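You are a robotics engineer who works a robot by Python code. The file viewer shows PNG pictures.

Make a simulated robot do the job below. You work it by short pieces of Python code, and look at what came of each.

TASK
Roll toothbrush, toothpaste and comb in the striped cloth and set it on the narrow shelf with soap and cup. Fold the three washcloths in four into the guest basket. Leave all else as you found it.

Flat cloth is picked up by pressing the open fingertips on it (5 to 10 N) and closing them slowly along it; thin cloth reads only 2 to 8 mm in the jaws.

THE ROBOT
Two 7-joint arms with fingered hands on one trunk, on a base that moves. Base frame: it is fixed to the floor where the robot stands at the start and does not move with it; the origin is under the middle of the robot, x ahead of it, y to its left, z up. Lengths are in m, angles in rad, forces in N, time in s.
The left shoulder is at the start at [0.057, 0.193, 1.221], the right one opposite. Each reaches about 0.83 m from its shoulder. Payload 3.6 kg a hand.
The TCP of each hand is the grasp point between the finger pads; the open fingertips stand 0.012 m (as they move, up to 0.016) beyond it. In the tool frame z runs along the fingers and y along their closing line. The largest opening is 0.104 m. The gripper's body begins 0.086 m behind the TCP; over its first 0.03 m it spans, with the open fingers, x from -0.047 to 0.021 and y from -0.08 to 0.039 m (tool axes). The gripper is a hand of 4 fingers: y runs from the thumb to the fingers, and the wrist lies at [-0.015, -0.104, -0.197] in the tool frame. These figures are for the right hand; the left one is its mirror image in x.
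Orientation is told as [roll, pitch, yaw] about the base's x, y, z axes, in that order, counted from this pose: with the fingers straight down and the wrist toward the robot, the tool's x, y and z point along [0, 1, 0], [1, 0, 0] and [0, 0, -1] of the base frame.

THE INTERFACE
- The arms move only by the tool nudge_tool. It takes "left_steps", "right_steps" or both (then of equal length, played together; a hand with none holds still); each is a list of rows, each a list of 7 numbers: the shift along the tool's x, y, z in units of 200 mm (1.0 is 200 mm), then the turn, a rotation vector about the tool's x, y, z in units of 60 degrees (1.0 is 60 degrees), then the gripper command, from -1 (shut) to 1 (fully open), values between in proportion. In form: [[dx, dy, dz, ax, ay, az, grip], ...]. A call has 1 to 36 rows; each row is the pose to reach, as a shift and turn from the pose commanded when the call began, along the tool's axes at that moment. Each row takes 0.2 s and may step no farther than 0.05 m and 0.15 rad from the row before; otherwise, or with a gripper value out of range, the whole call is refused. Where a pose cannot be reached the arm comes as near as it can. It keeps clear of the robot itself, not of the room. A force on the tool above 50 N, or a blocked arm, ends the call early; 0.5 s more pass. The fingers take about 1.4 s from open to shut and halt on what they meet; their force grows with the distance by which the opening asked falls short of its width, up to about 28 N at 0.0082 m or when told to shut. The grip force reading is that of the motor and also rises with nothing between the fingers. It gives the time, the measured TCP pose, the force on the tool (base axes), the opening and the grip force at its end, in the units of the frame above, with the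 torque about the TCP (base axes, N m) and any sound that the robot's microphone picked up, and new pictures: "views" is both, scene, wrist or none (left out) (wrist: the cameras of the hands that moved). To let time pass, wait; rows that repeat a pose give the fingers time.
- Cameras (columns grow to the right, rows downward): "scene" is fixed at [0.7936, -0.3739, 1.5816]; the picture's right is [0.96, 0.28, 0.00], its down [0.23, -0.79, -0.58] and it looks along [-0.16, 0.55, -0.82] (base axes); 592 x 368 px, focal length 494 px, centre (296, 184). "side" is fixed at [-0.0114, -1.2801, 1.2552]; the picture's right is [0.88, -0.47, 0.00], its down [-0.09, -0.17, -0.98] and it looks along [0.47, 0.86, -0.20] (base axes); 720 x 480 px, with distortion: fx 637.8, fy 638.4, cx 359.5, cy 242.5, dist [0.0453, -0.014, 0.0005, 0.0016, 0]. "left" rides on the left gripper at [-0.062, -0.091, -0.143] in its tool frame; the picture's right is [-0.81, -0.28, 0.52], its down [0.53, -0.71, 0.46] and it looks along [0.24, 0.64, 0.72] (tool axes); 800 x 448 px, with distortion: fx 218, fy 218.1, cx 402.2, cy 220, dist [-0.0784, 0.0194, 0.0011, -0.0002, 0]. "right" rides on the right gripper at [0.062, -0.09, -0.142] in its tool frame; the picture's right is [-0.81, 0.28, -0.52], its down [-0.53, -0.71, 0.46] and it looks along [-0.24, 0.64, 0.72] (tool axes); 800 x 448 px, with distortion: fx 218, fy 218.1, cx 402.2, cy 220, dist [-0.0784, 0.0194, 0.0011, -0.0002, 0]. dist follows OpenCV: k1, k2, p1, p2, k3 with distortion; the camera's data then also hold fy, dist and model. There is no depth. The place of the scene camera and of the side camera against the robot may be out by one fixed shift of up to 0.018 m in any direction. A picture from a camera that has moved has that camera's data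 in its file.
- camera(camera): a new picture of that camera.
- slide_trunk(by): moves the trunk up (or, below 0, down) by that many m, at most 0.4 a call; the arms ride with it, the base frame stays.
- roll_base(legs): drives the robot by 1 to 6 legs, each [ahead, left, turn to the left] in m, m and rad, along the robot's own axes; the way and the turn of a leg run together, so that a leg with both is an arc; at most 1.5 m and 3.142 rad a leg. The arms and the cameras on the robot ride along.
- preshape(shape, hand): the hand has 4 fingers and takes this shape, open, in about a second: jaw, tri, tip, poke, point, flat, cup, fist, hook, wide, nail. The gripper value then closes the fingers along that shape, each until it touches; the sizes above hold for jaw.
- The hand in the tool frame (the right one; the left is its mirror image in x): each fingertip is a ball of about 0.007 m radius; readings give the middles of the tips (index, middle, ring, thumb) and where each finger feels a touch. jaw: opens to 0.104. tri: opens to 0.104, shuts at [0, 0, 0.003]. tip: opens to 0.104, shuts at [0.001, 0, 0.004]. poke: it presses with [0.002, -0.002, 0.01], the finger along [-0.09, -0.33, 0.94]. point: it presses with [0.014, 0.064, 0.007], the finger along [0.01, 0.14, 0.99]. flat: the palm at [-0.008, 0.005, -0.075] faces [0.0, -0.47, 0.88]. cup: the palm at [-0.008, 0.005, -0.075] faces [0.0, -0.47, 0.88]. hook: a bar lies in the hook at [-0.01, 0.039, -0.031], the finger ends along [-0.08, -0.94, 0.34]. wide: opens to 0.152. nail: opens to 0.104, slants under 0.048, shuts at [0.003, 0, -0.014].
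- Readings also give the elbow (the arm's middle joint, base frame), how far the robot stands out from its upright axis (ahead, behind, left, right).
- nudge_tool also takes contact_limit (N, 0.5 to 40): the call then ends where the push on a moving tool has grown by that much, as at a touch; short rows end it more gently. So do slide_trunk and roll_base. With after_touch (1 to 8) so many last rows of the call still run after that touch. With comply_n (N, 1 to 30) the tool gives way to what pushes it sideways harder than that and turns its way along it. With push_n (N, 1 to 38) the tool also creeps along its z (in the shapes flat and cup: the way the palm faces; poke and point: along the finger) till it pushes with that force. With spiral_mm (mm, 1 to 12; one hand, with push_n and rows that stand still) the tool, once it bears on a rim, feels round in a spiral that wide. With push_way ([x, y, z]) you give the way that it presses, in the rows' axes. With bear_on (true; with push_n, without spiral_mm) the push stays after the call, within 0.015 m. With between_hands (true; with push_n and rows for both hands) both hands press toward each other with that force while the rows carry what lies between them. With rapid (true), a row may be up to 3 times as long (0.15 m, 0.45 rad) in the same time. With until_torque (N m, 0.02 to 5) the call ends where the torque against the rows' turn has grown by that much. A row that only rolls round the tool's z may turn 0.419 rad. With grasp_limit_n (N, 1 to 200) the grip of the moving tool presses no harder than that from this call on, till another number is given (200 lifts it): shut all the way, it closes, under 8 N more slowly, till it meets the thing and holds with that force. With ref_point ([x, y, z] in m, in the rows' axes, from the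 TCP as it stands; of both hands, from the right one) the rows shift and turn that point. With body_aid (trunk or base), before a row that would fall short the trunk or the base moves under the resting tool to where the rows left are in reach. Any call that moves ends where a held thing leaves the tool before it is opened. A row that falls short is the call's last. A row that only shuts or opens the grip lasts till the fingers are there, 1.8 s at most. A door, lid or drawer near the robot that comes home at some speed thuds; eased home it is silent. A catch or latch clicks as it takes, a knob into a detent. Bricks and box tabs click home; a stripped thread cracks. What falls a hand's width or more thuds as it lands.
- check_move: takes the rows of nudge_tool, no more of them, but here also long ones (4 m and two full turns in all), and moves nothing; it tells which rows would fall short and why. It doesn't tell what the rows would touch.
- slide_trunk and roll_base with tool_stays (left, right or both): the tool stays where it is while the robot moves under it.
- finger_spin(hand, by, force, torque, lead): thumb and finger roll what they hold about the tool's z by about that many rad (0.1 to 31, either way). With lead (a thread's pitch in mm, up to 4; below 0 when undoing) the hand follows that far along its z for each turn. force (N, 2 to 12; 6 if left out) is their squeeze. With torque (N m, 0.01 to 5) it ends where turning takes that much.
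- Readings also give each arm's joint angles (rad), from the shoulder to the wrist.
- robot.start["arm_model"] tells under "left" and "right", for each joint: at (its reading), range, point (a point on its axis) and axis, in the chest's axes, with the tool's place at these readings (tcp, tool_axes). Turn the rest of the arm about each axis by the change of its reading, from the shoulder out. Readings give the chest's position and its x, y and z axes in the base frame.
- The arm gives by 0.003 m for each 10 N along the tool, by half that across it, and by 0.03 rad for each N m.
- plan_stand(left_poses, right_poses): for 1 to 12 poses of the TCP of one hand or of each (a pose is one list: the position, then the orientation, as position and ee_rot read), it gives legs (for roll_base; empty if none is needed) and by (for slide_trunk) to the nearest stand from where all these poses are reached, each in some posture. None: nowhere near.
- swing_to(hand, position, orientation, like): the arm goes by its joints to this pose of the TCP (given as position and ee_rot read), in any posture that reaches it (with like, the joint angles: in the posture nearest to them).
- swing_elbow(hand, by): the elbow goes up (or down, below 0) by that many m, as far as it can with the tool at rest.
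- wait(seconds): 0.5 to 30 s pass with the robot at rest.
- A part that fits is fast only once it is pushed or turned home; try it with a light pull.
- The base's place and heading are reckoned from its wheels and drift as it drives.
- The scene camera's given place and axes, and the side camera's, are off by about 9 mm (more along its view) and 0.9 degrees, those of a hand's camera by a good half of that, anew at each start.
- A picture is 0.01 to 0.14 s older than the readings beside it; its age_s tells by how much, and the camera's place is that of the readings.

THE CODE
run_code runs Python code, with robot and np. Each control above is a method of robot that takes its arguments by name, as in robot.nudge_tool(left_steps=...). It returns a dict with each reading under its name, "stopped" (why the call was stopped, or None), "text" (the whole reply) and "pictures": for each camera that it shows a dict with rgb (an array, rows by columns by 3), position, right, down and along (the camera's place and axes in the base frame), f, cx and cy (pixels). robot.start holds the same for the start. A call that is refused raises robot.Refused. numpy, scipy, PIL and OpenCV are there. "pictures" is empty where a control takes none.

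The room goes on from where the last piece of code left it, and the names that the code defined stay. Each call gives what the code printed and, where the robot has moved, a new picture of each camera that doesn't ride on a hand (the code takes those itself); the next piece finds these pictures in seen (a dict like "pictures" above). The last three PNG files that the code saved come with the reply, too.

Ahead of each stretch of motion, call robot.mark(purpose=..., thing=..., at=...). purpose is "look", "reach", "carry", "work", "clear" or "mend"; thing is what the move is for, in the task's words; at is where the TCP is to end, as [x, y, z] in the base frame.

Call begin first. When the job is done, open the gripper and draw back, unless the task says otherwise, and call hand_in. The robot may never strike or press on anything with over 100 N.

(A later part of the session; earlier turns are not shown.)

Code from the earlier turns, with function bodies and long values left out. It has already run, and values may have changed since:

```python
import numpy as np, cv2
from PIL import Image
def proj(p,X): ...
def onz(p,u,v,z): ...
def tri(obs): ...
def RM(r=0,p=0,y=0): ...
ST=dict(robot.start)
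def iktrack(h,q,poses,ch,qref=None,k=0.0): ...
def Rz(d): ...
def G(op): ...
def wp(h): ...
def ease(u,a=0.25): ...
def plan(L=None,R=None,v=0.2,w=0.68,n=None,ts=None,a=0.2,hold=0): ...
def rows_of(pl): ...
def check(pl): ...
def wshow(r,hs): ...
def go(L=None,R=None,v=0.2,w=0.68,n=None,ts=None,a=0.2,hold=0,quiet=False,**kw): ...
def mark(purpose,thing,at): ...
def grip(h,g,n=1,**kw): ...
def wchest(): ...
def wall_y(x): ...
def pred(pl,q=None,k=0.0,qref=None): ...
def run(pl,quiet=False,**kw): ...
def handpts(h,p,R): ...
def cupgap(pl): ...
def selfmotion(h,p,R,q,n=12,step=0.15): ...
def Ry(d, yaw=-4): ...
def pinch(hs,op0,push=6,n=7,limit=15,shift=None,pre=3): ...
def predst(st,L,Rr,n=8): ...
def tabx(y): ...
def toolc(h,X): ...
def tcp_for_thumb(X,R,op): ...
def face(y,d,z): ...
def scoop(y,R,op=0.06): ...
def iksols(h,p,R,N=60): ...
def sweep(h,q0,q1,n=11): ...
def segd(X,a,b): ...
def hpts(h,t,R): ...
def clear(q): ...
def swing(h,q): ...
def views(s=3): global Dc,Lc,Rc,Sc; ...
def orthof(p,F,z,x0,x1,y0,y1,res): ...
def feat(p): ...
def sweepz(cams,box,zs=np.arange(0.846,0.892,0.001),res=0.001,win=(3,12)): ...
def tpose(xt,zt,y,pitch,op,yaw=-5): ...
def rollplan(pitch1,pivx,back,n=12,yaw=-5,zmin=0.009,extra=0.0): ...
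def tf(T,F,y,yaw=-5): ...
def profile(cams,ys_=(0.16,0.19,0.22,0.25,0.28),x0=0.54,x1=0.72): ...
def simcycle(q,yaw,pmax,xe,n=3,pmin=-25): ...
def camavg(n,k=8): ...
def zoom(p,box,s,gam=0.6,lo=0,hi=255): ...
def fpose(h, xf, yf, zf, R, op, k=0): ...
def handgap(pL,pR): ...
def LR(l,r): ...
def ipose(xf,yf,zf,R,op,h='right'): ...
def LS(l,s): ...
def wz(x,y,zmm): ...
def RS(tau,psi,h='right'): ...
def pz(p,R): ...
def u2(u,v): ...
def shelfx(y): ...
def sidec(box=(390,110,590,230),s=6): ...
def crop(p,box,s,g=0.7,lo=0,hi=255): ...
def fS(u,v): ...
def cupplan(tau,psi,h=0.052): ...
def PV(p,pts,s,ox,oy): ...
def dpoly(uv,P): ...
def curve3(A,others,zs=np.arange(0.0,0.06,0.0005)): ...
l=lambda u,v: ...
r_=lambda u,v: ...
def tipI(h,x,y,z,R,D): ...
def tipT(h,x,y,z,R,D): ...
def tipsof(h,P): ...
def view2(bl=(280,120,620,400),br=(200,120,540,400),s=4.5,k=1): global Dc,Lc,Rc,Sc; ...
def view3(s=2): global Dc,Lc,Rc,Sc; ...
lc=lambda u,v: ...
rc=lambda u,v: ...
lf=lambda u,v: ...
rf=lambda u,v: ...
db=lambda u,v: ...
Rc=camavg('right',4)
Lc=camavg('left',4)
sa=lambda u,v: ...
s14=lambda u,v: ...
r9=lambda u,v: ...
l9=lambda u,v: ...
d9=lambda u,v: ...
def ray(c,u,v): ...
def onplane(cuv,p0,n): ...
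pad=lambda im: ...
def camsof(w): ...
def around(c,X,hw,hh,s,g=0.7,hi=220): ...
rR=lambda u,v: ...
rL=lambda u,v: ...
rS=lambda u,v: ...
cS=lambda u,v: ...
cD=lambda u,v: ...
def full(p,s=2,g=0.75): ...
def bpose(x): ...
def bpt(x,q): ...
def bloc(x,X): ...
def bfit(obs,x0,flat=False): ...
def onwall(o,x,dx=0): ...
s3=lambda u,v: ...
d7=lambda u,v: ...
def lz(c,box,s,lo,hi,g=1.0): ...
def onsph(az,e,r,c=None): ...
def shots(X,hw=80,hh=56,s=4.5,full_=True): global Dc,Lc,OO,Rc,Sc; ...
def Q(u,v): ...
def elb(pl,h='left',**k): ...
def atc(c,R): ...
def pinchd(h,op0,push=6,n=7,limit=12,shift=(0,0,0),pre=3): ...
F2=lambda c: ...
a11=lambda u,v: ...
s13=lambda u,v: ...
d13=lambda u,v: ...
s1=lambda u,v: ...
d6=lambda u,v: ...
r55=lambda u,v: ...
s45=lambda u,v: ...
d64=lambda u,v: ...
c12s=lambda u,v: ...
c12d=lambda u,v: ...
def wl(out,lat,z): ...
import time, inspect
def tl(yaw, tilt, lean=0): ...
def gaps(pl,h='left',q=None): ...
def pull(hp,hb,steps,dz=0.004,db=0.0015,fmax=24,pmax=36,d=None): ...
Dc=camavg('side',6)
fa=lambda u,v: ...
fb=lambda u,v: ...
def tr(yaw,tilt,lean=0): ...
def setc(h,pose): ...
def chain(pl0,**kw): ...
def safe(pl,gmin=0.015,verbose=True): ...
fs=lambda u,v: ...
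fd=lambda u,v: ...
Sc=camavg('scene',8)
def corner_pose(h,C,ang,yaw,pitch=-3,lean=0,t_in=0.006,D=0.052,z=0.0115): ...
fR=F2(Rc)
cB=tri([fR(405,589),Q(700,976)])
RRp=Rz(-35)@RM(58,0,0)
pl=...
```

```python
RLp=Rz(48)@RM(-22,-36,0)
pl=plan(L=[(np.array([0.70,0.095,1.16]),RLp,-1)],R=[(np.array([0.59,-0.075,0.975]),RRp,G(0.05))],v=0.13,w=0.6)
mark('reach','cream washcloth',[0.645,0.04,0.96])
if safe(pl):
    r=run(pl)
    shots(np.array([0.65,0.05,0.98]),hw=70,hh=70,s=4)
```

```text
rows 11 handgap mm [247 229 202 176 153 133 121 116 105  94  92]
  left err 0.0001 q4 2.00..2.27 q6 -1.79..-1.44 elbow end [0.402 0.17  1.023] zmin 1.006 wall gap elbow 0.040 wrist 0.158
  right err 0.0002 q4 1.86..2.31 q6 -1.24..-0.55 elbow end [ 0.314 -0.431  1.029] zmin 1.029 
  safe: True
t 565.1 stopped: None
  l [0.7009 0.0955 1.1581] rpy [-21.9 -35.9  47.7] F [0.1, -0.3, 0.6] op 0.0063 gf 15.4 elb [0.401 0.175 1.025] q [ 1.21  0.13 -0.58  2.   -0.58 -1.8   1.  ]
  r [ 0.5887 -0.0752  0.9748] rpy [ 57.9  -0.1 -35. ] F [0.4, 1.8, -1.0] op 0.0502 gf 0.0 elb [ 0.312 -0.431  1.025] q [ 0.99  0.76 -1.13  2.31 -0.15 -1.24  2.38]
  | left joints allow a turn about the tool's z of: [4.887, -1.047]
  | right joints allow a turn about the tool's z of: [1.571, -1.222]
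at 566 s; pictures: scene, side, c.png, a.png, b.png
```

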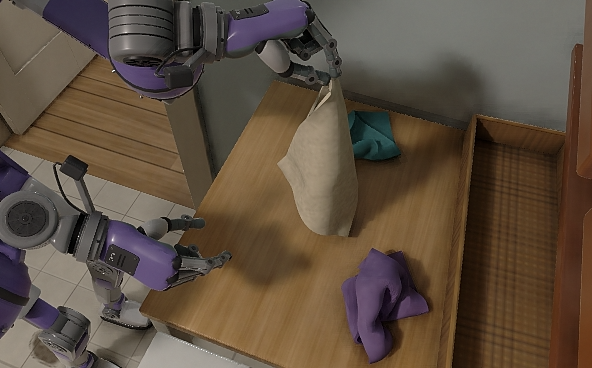

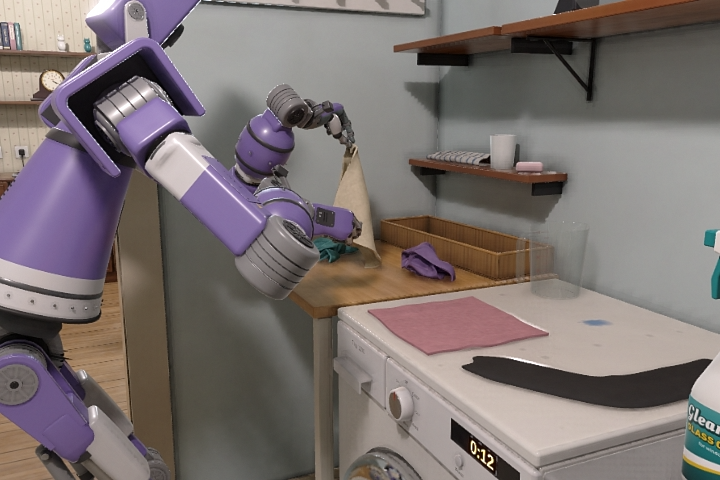

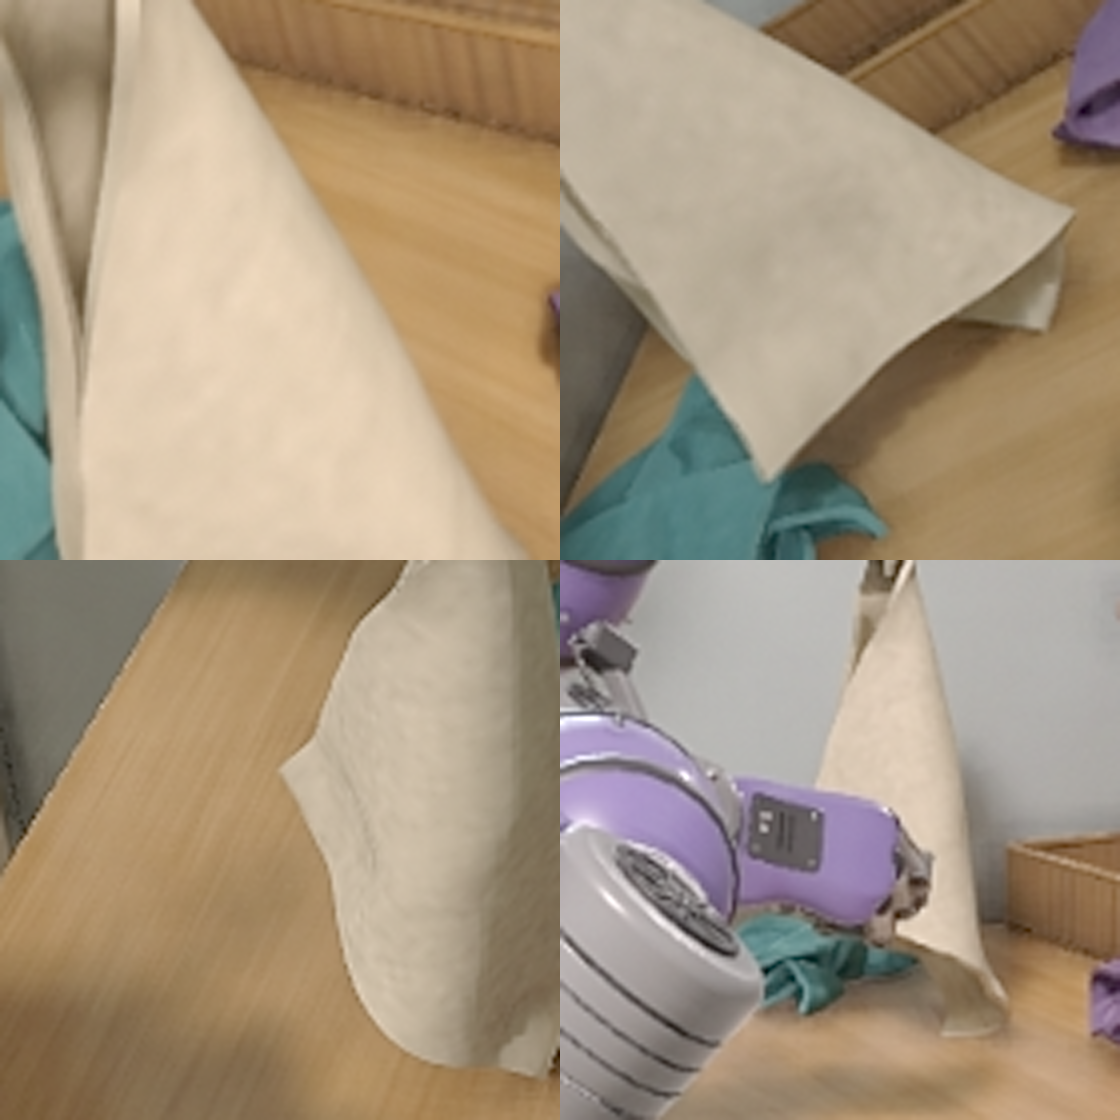

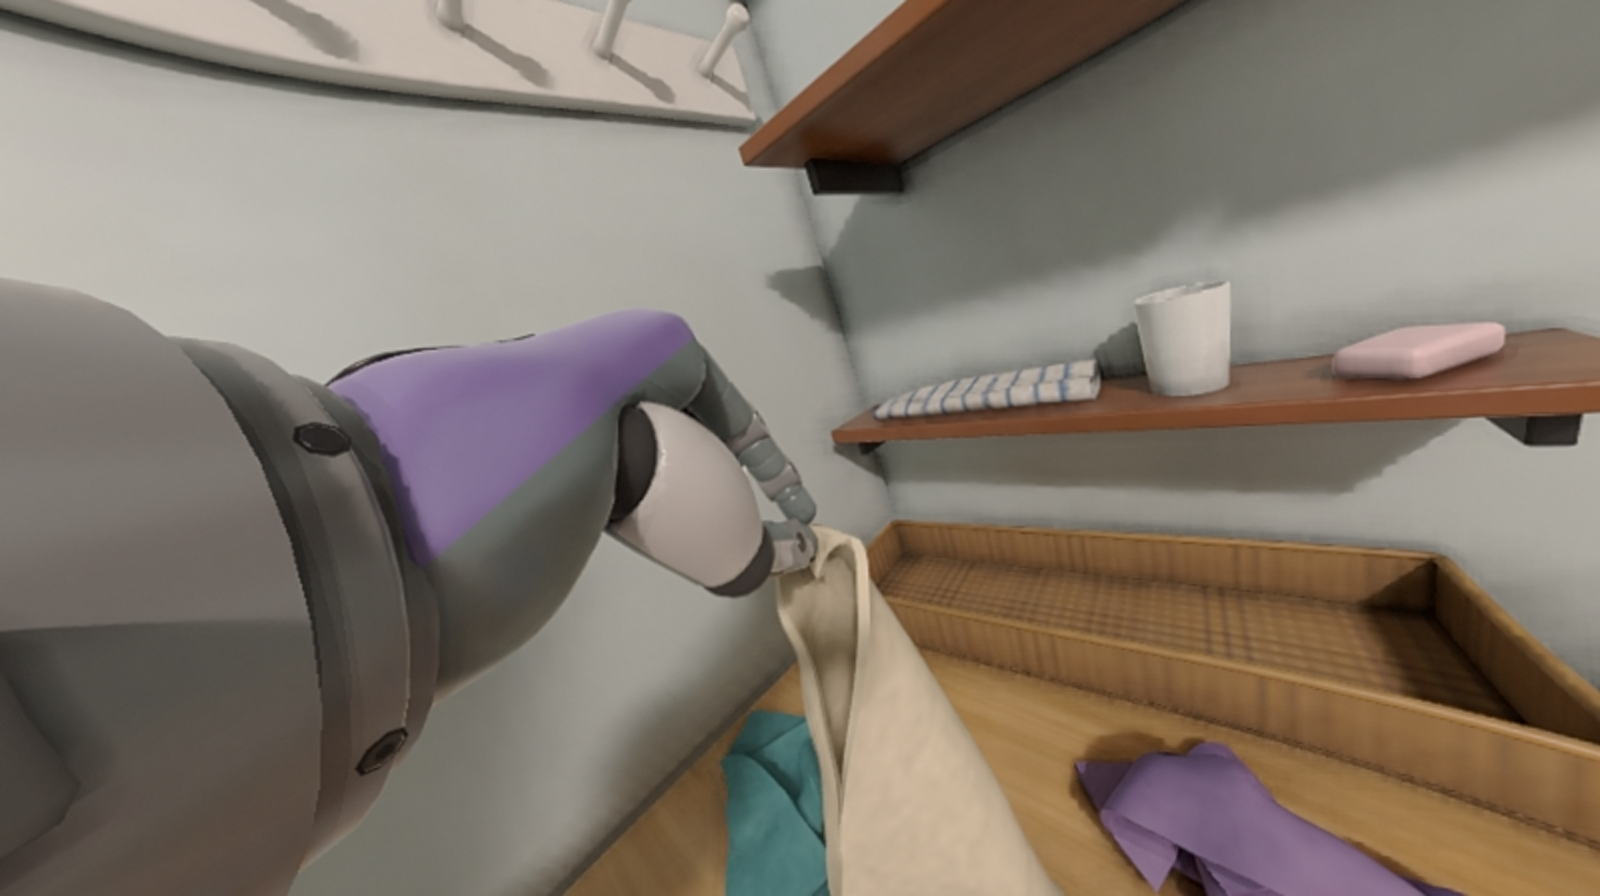

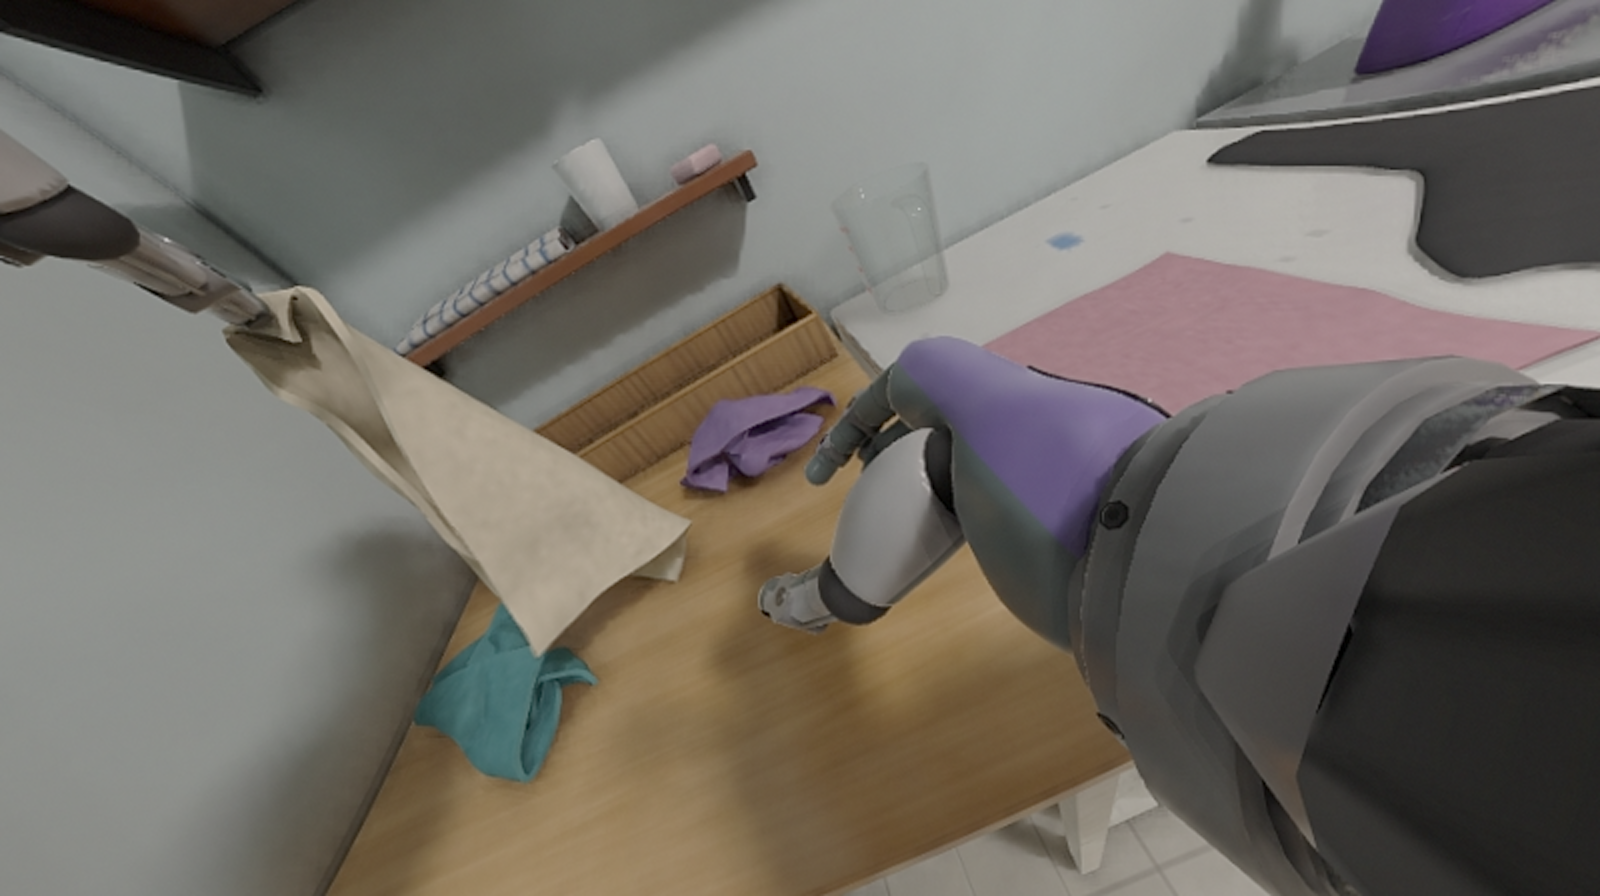

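```python
fL=F2(Lc); fR=F2(Rc)
cB,res=tri([fR(537,657),Q(279,768)]); print(cB,res)
def edgedir(C,pks):
    ns=[]
    for pk in pks:
        o,d=ray(*pk); n=np.cross(C-o,d); ns.append(n/np.linalg.norm(n))
    u,s,vt=np.linalg.svd(np.array(ns)); e=vt[-1]; o,d=ray(*pks[0])
    if np.cross(C-o,e)@ns[0]<0: e=-e
    return e,s
e1,s1=edgedir(cB,[fR(505,606),Q(315,738)]); e2,s2=edgedir(cB,[fR(580,612),Q(325,850)])
print(e1.round(2),s1.round(2),e2.round(2),s2.round(2),np.degrees(np.arccos(e1@e2)))
nrm=np.cross(e1,e2); nrm/=np.linalg.norm(nrm); print('normal',nrm.round(2),np.degrees(np.arctan2(nrm[1],nrm[0])))
Image.fromarray(np.hstack([lz(Sc,(265,130,325,210),12,0,220,0.9),lz(Rc,(215,250,335,346),10,0,220,0.9)])).save('a.png')
```

```text
[0.63012338 0.10439891 0.94826727] [2.2, 2.2]
[ 0.4  -0.21  0.89] [1.36 0.39] [ 0.71 -0.66 -0.24] [1.32 0.5 ] 77.88890810716333
normal [ 0.65  0.75 -0.12] 49.01327368175296
at 566 s; pictures: a.png
```

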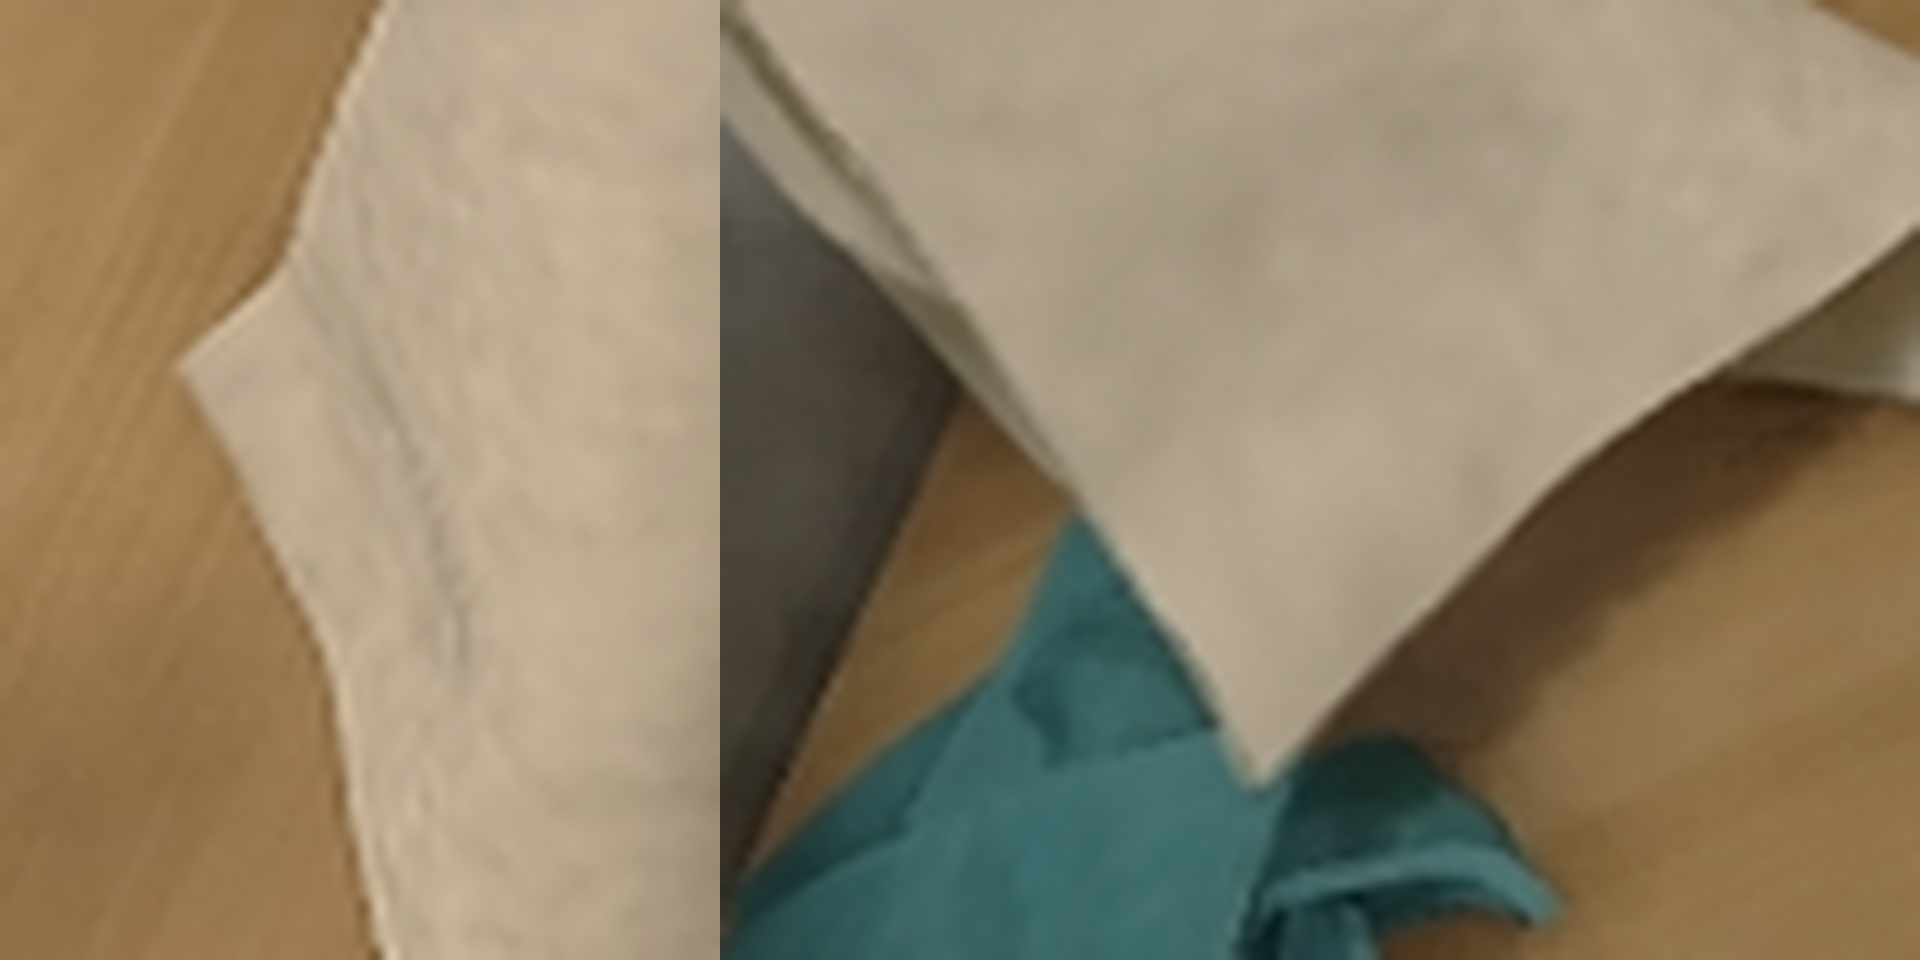

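```python
bis=(e1+e2)/np.linalg.norm(e1+e2); cg=cB+0.024*bis; print(bis.round(2),cg.round(3))
for yaw in(-60,-75,-90,-105):
    for ro,pit in((35,0),(55,0),(75,0),(60,-25),(45,20)):
        Rg=Rz(yaw)@RM(ro,pit,0); pg=atc(cg,Rg)
        pl=plan(R=[(pg,Rg,0)],v=0.2); out=iktrack('right',ST['right_joint angles'],[(p,R) for p,R,g in pl['right']],wchest(),None,0.0)
        print(yaw,ro,pit,'y',Rg[:,1].round(2),'z',Rg[:,2].round(2),'off %.0f'%np.degrees(np.arccos(-Rg[:,1]@nrm)),'q',out[-1][0].round(2),'err %.3f'%out[-1][1],'elb',out[-1][2][3].round(2),'wr',out[-1][2][5].round(2),'gap %.3f'%handgap(wp('left'),(pg,Rg)))
```

```text
[ 0.72 -0.56  0.42] [0.647 0.091 0.958]
-60 35 0 y [ 0.5  -0.87  0.  ] z [ 0.5   0.29 -0.82] off 71 q [ 1.29 -0.18 -1.17  1.44 -0.12 -1.92  2.29] err 0.000 elb [ 0.4  -0.15  1.04] wr [0.48 0.12 1.11] gap 0.045
-60 55 0 y [ 0.5  -0.87  0.  ] z [ 0.71  0.41 -0.57] off 71 q [ 1.12 -0.09 -1.22  1.59 -0.45 -1.73  2.48] err 0.000 elb [ 0.37 -0.18  1.  ] wr [0.45 0.09 1.06] gap 0.080
-60 75 0 y [ 0.5  -0.87  0.  ] z [ 0.84  0.48 -0.26] off 71 q [ 0.96 -0.05 -1.24  1.55 -0.82 -1.5   2.76] err 0.000 elb [ 0.34 -0.19  0.96] wr [0.42 0.08 1.  ] gap 0.116
-60 60 -25 y [ 0.45 -0.78  0.42] z [ 0.86  0.25 -0.45] off 70 q [ 1.09 -0.12 -1.38  1.42 -0.82 -1.7   2.4 ] err 0.000 elb [ 0.36 -0.17  0.99] wr [0.42 0.11 0.99] gap 0.120
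-60 45 20 y [ 0.47 -0.81 -0.34] z [ 0.49  0.56 -0.66] off 75 q [ 1.19 -0.05 -1.06  1.64 -0.01 -1.75  2.49] err 0.000 elb [ 0.39 -0.19  1.01] wr [0.49 0.06 1.12] gap 0.013
-75 35 0 y [ 0.26 -0.97  0.  ] z [ 0.55  0.15 -0.82] off 56 q [ 1.24 -0.37 -1.04  1.21 -0.34 -2.    2.36] err 0.000 elb [ 0.38 -0.1   1.04] wr [0.5  0.16 1.11] gap 0.066
-75 55 0 y [ 0.26 -0.97  0.  ] z [ 0.79  0.21 -0.57] off 56 q [ 1.12 -0.27 -1.19  1.35 -0.56 -1.89  2.6 ] err 0.000 elb [ 0.36 -0.12  1.01] wr [0.45 0.15 1.06] gap 0.093
-75 75 0 y [ 0.26 -0.97  0.  ] z [ 0.93  0.25 -0.26] off 56 q [ 0.98 -0.24 -1.23  1.3  -0.91 -1.71  2.86] err 0.000 elb [ 0.33 -0.13  0.98] wr [0.43 0.14 1.  ] gap 0.128
-75 60 -25 y [ 0.23 -0.88  0.42] z [ 0.89  0.02 -0.45] off 56 q [ 1.12 -0.33 -1.35  1.11 -0.84 -1.88  2.49] err 0.000 elb [ 0.36 -0.11  1.01] wr [0.44 0.17 0.99] gap 0.123
-75 45 20 y [ 0.24 -0.91 -0.34] z [ 0.62  0.42 -0.66] off 61 q [ 1.16 -0.2  -1.03  1.5  -0.18 -1.88  2.63] err 0.000 elb [ 0.38 -0.15  1.02] wr [0.49 0.1  1.12] gap 0.033
-90 35 0 y [ 0. -1.  0.] z [ 0.57  0.   -0.82] off 41 q [ 1.69 -0.4  -1.59  0.93  0.62 -2.01  3.  ] err 0.006 elb [ 0.43 -0.08  1.15] wr [0.52 0.19 1.12] gap 0.070
-90 55 0 y [ 0. -1.  0.] z [ 0.82  0.   -0.57] off 41 q [ 1.24 -0.4  -1.24  1.06 -0.43 -2.01  2.84] err 0.010 elb [ 0.37 -0.09  1.05] wr [0.47 0.19 1.06] gap 0.102
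-90 75 0 y [ 0. -1.  0.] z [ 0.97  0.   -0.26] off 41 q [ 1.07 -0.4  -1.24  1.03 -0.85 -1.9   3.  ] err 0.011 elb [ 0.34 -0.09  1.01] wr [0.45 0.18 1.  ] gap 0.141
-90 60 -25 y [ 0.   -0.91  0.42] z [ 0.87 -0.21 -0.45] off 43 q [ 1.16 -0.4  -1.33  0.96 -0.78 -2.01  2.57] err 0.033 elb [ 0.36 -0.09  1.03] wr [0.46 0.19 1.  ] gap 0.127
-90 45 20 y [ 0.   -0.94 -0.34] z [ 0.71  0.24 -0.66] off 48 q [ 1.17 -0.36 -0.97  1.29 -0.33 -1.97  2.79] err 0.000 elb [ 0.37 -0.1   1.03] wr [0.49 0.14 1.12] gap 0.040
-105 35 0 y [-0.26 -0.97  0.  ] z [ 0.55 -0.15 -0.82] off 27 q [ 1.66 -0.4  -1.46  0.8   0.55 -2.01  3.  ] err 0.052 elb [ 0.43 -0.08  1.14] wr [0.56 0.17 1.12] gap 0.062
-105 55 0 y [-0.26 -0.97  0.  ] z [ 0.79 -0.21 -0.57] off 27 q [ 1.29 -0.4  -1.22  0.94 -0.33 -2.01  3.  ] err 0.062 elb [ 0.38 -0.09  1.06] wr [0.5  0.18 1.05] gap 0.103
-105 75 0 y [-0.26 -0.97  0.  ] z [ 0.93 -0.25 -0.26] off 27 q [ 1.07 -0.4  -1.18  1.03 -0.88 -2.01  3.  ] err 0.059 elb [ 0.34 -0.09  1.01] wr [0.46 0.18 1.01] gap 0.151
-105 60 -25 y [-0.23 -0.88  0.42] z [ 0.78 -0.43 -0.45] off 31 q [ 1.07 -0.4  -1.14  0.97 -1.   -2.01  2.53] err 0.087 elb [ 0.34 -0.09  1.01] wr [0.47 0.17 1.  ] gap 0.130
-105 45 20 y [-0.24 -0.91 -0.34] z [ 0.75  0.05 -0.66] off 37 q [ 1.23 -0.4  -0.97  1.13 -0.29 -2.01  3.  ] err 0.024 elb [ 0.38 -0.09  1.05] wr [0.51 0.16 1.11] gap 0.040
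at 566 s; pictures: none, as the robot has not moved
```

```python
print('tip',tri([fR(678,580),Q(950,1032)]),onz(*Q(545,1078),0.86),onz(Sc,349,236,0.86))
RRp=Rz(-55)@RM(60,0,0)
for yaw,pit,ro in[(40,-40,-25),(45,-38,-32),(35,-42,-20)]:
    RLp=Rz(yaw)@RM(ro,pit,0)
    pl=plan(L=[(np.array([0.68,0.01,1.16]),RLp,-1)],R=[(np.array([0.57,-0.085,0.97]),RRp,G(0.045))],v=0.1); print(yaw,pit,ro); safe(pl)
```

```text
tip (array([0.72911359, 0.06564236, 0.85328864]), [0.9, 0.9]) [0.76113691 0.04915533 0.86      ] [0.76560945 0.05272246 0.86      ]
40 -40 -25
rows 6 handgap mm [86 75 64 55 48 46]
  left err 0.0001 q4 2.00..2.04 q6 -1.80..-1.75 elbow end [0.396 0.147 1.015] zmin 1.015 wall gap elbow 0.151 wrist 0.313
  right err 0.0002 q4 2.32..2.34 q6 -1.67..-1.28 elbow end [ 0.305 -0.375  0.98 ] zmin 0.980 
  safe: True
45 -38 -32
rows 6 handgap mm [86 75 64 54 46 43]
  left err 0.0001 q4 2.01..2.06 q6 -1.79..-1.72 elbow end [0.39  0.145 1.008] zmin 1.008 wall gap elbow 0.152 wrist 0.312
  right err 0.0002 q4 2.32..2.34 q6 -1.67..-1.28 elbow end [ 0.305 -0.375  0.98 ] zmin 0.980 
  safe: True
35 -42 -20
rows 6 handgap mm [86 74 64 55 48 45]
  left err 0.0001 q4 2.01..2.05 q6 -1.80..-1.74 elbow end [0.398 0.153 1.018] zmin 1.018 wall gap elbow 0.151 wrist 0.313
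  right err 0.0002 q4 2.32..2.34 q6 -1.67..-1.28 elbow end [ 0.305 -0.375  0.98 ] zmin 0.980 
  safe: True
at 566 s; pictures: none, as the robot has not moved
```

```python
RLp=Rz(42)@RM(-25,-39,0)
pl=plan(L=[(np.array([0.687,0.02,1.162]),RLp,-1)],R=[(np.array([0.572,-0.085,0.965]),RRp,G(0.045))],v=0.1)
if safe(pl):
    r=run(pl)
    shots(np.array([0.64,-0.02,0.96]),hw=70,hh=70,s=4)
```

```text
rows 5 handgap mm [85 75 67 60 58]
  left err 0.0001 q4 2.00..2.02 q6 -1.80..-1.76 elbow end [0.4   0.146 1.02 ] zmin 1.020 wall gap elbow 0.153 wrist 0.314
  right err 0.0000 q4 2.31..2.33 q6 -1.65..-1.30 elbow end [ 0.303 -0.375  0.979] zmin 0.979 
  safe: True
t 567.9 stopped: stopped in row 5 (left hand): the held thing left the tool; the commanded pose is now the measured one
  l [0.69   0.0439 1.1624] rpy [-24.  -37.9  43.6] F [0.4, -1.6, -0.3] op 0.0 gf 5.6 elb [0.4   0.156 1.021] q [ 1.2   0.07 -0.67  2.02 -0.61 -1.78  1.02]
  r [ 0.5763 -0.0814  0.9688] rpy [ 59.5   0.1 -48.9] F [0.2, -0.3, -1.1] op 0.0441 gf 0.0 elb [ 0.307 -0.395  0.995] q [ 0.91  0.62 -1.16  2.33 -0.38 -1.54  2.47]
  | left joints allow a turn about the tool's z of: [5.061, -0.873]
  | right joints allow a turn about the tool's z of: [1.222, -3.491]
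  | stopped in row 5 (left hand): the held thing left the tool; the commanded pose is now the measured one
at 568 s; pictures: scene, side, c.png, a.png, b.png
```

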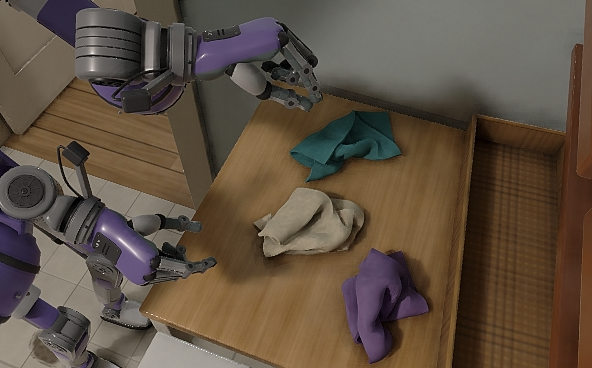

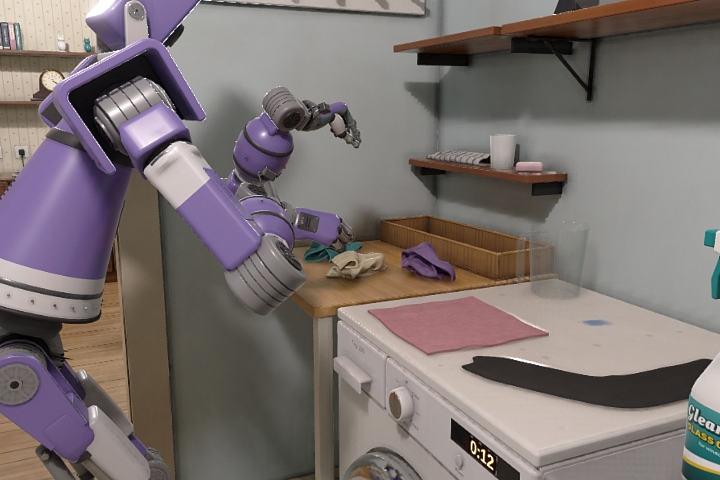

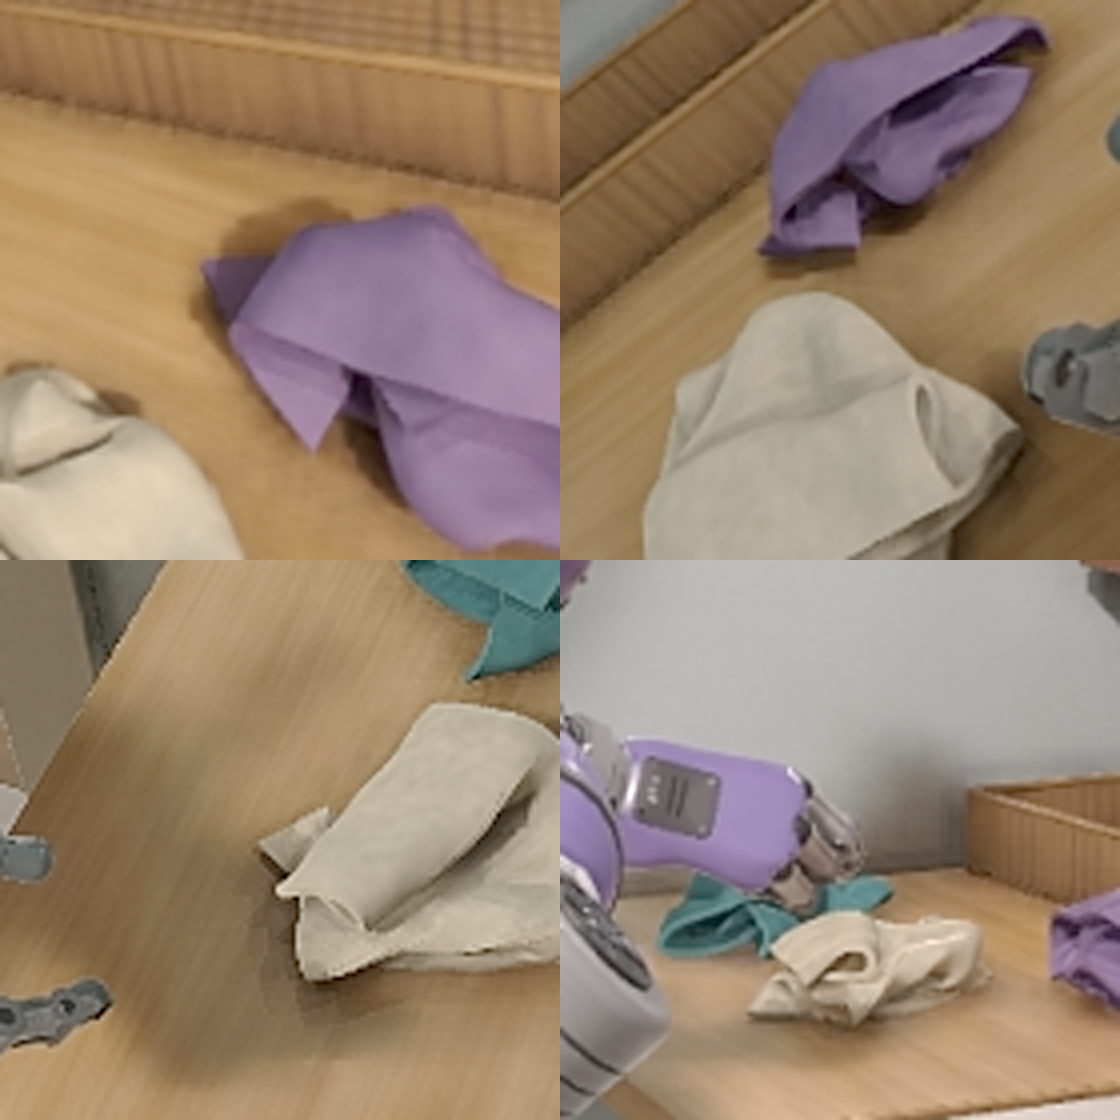

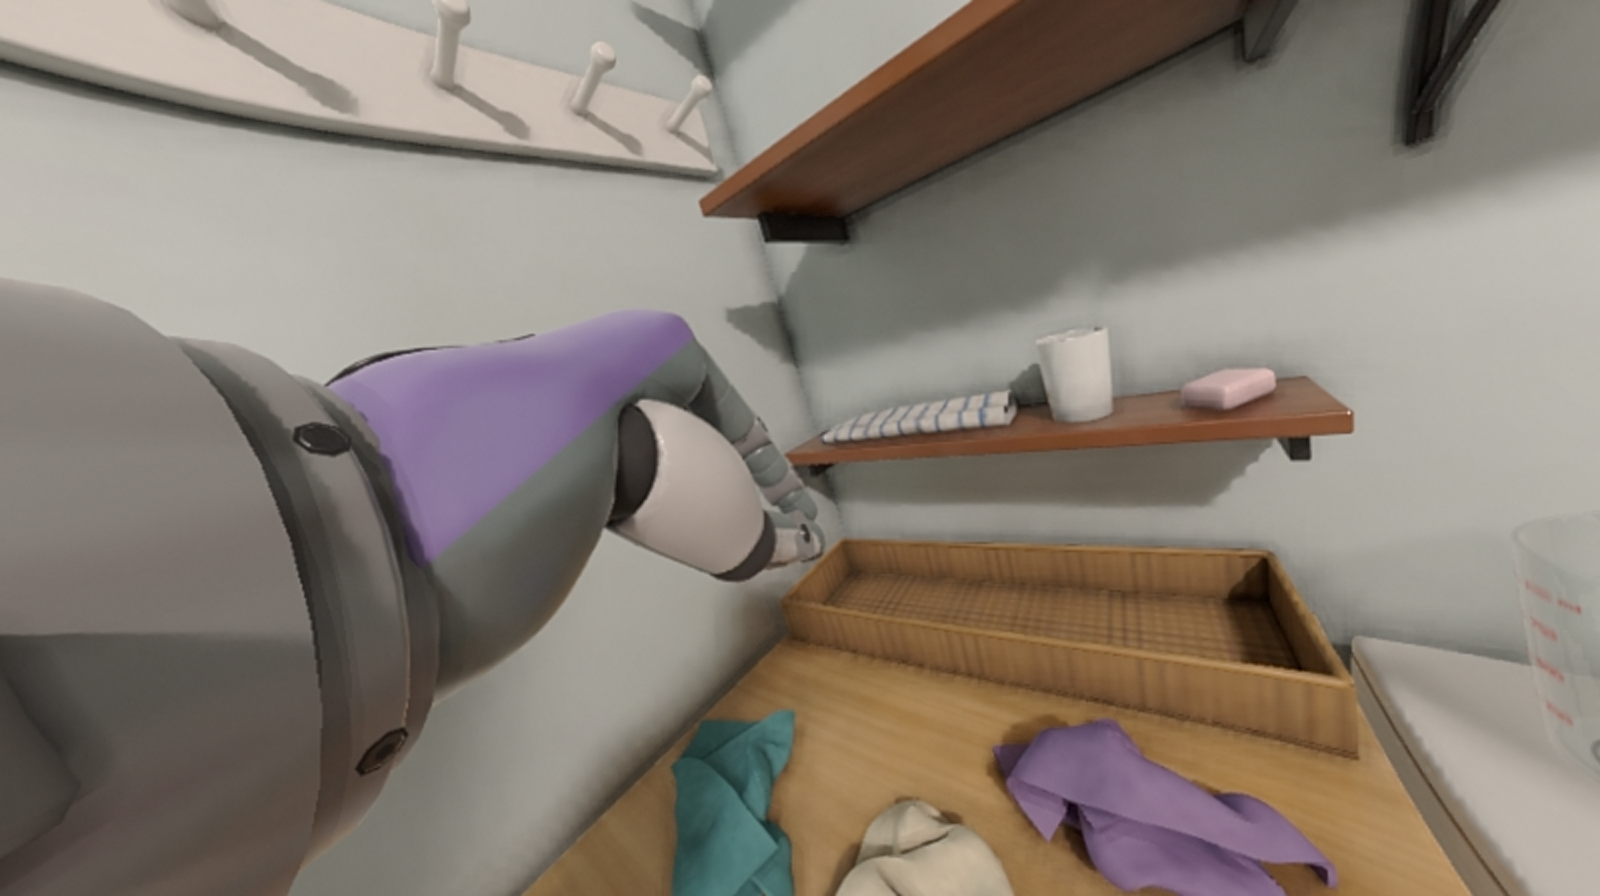

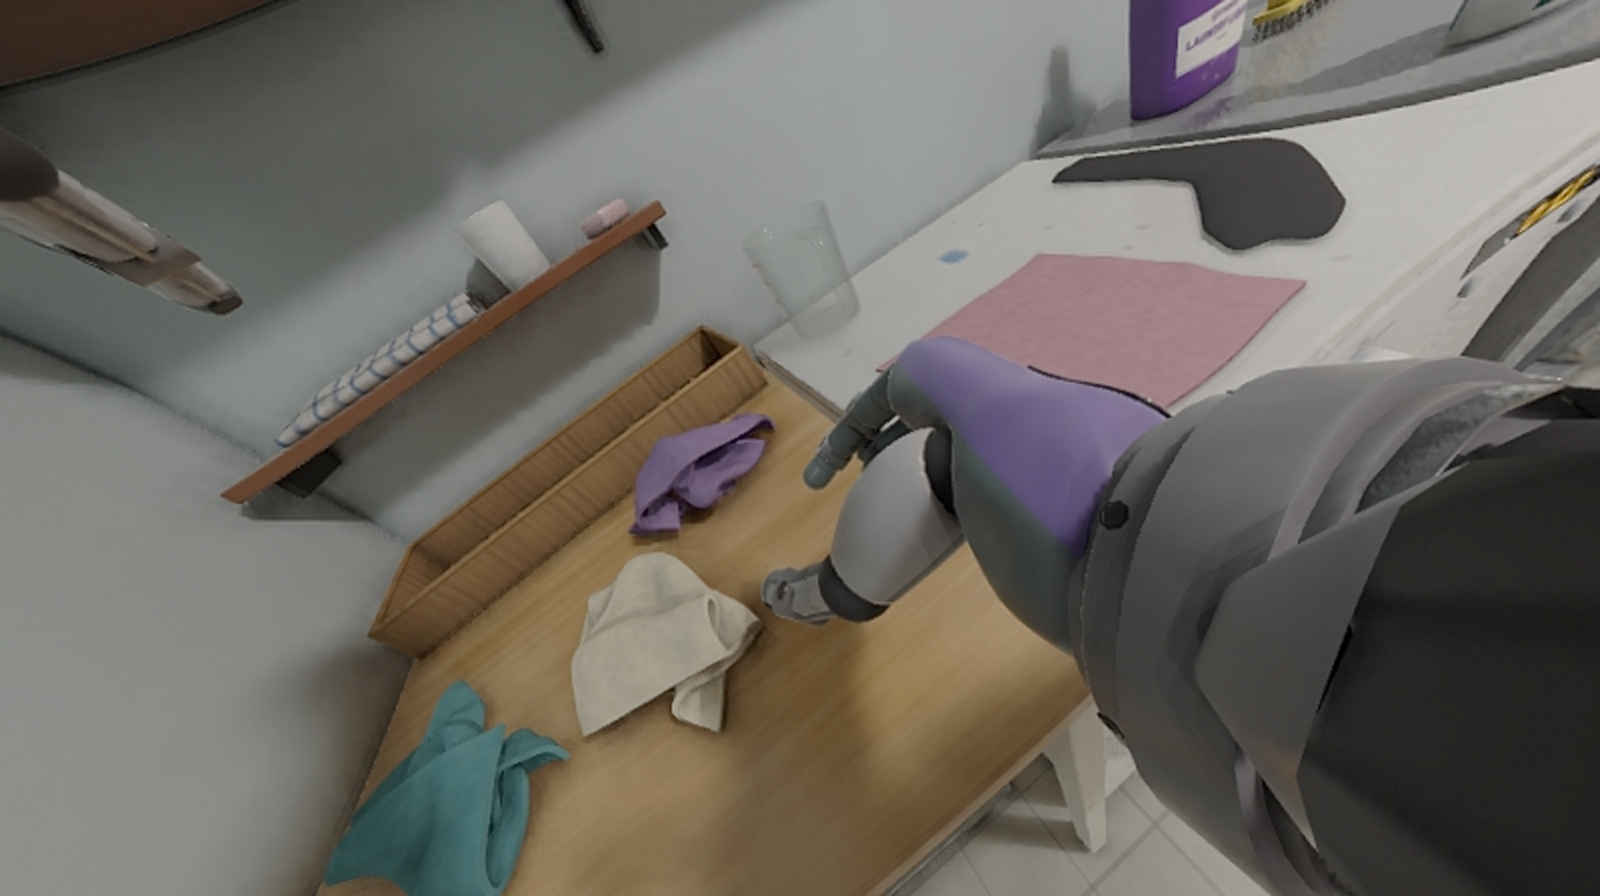

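```python
print(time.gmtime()[3:6], ST.get('trunk travel'))
Sc=camavg('scene',8); Rc=camavg('right',3); Dc=camavg('side',4)
Image.fromarray(lz(Sc,(245,175,375,270),11,20,235,0.8)).save('a.png')
Image.fromarray(lz(Rc,(275,265,395,380),10,20,220,0.9)).save('b.png')
Image.fromarray(lz(Dc,(315,235,400,290),14,40,255,1.2)).save('c.png')
```

```text
(14, 6, 9) None
at 568 s; pictures: a.png, b.png, c.png
```

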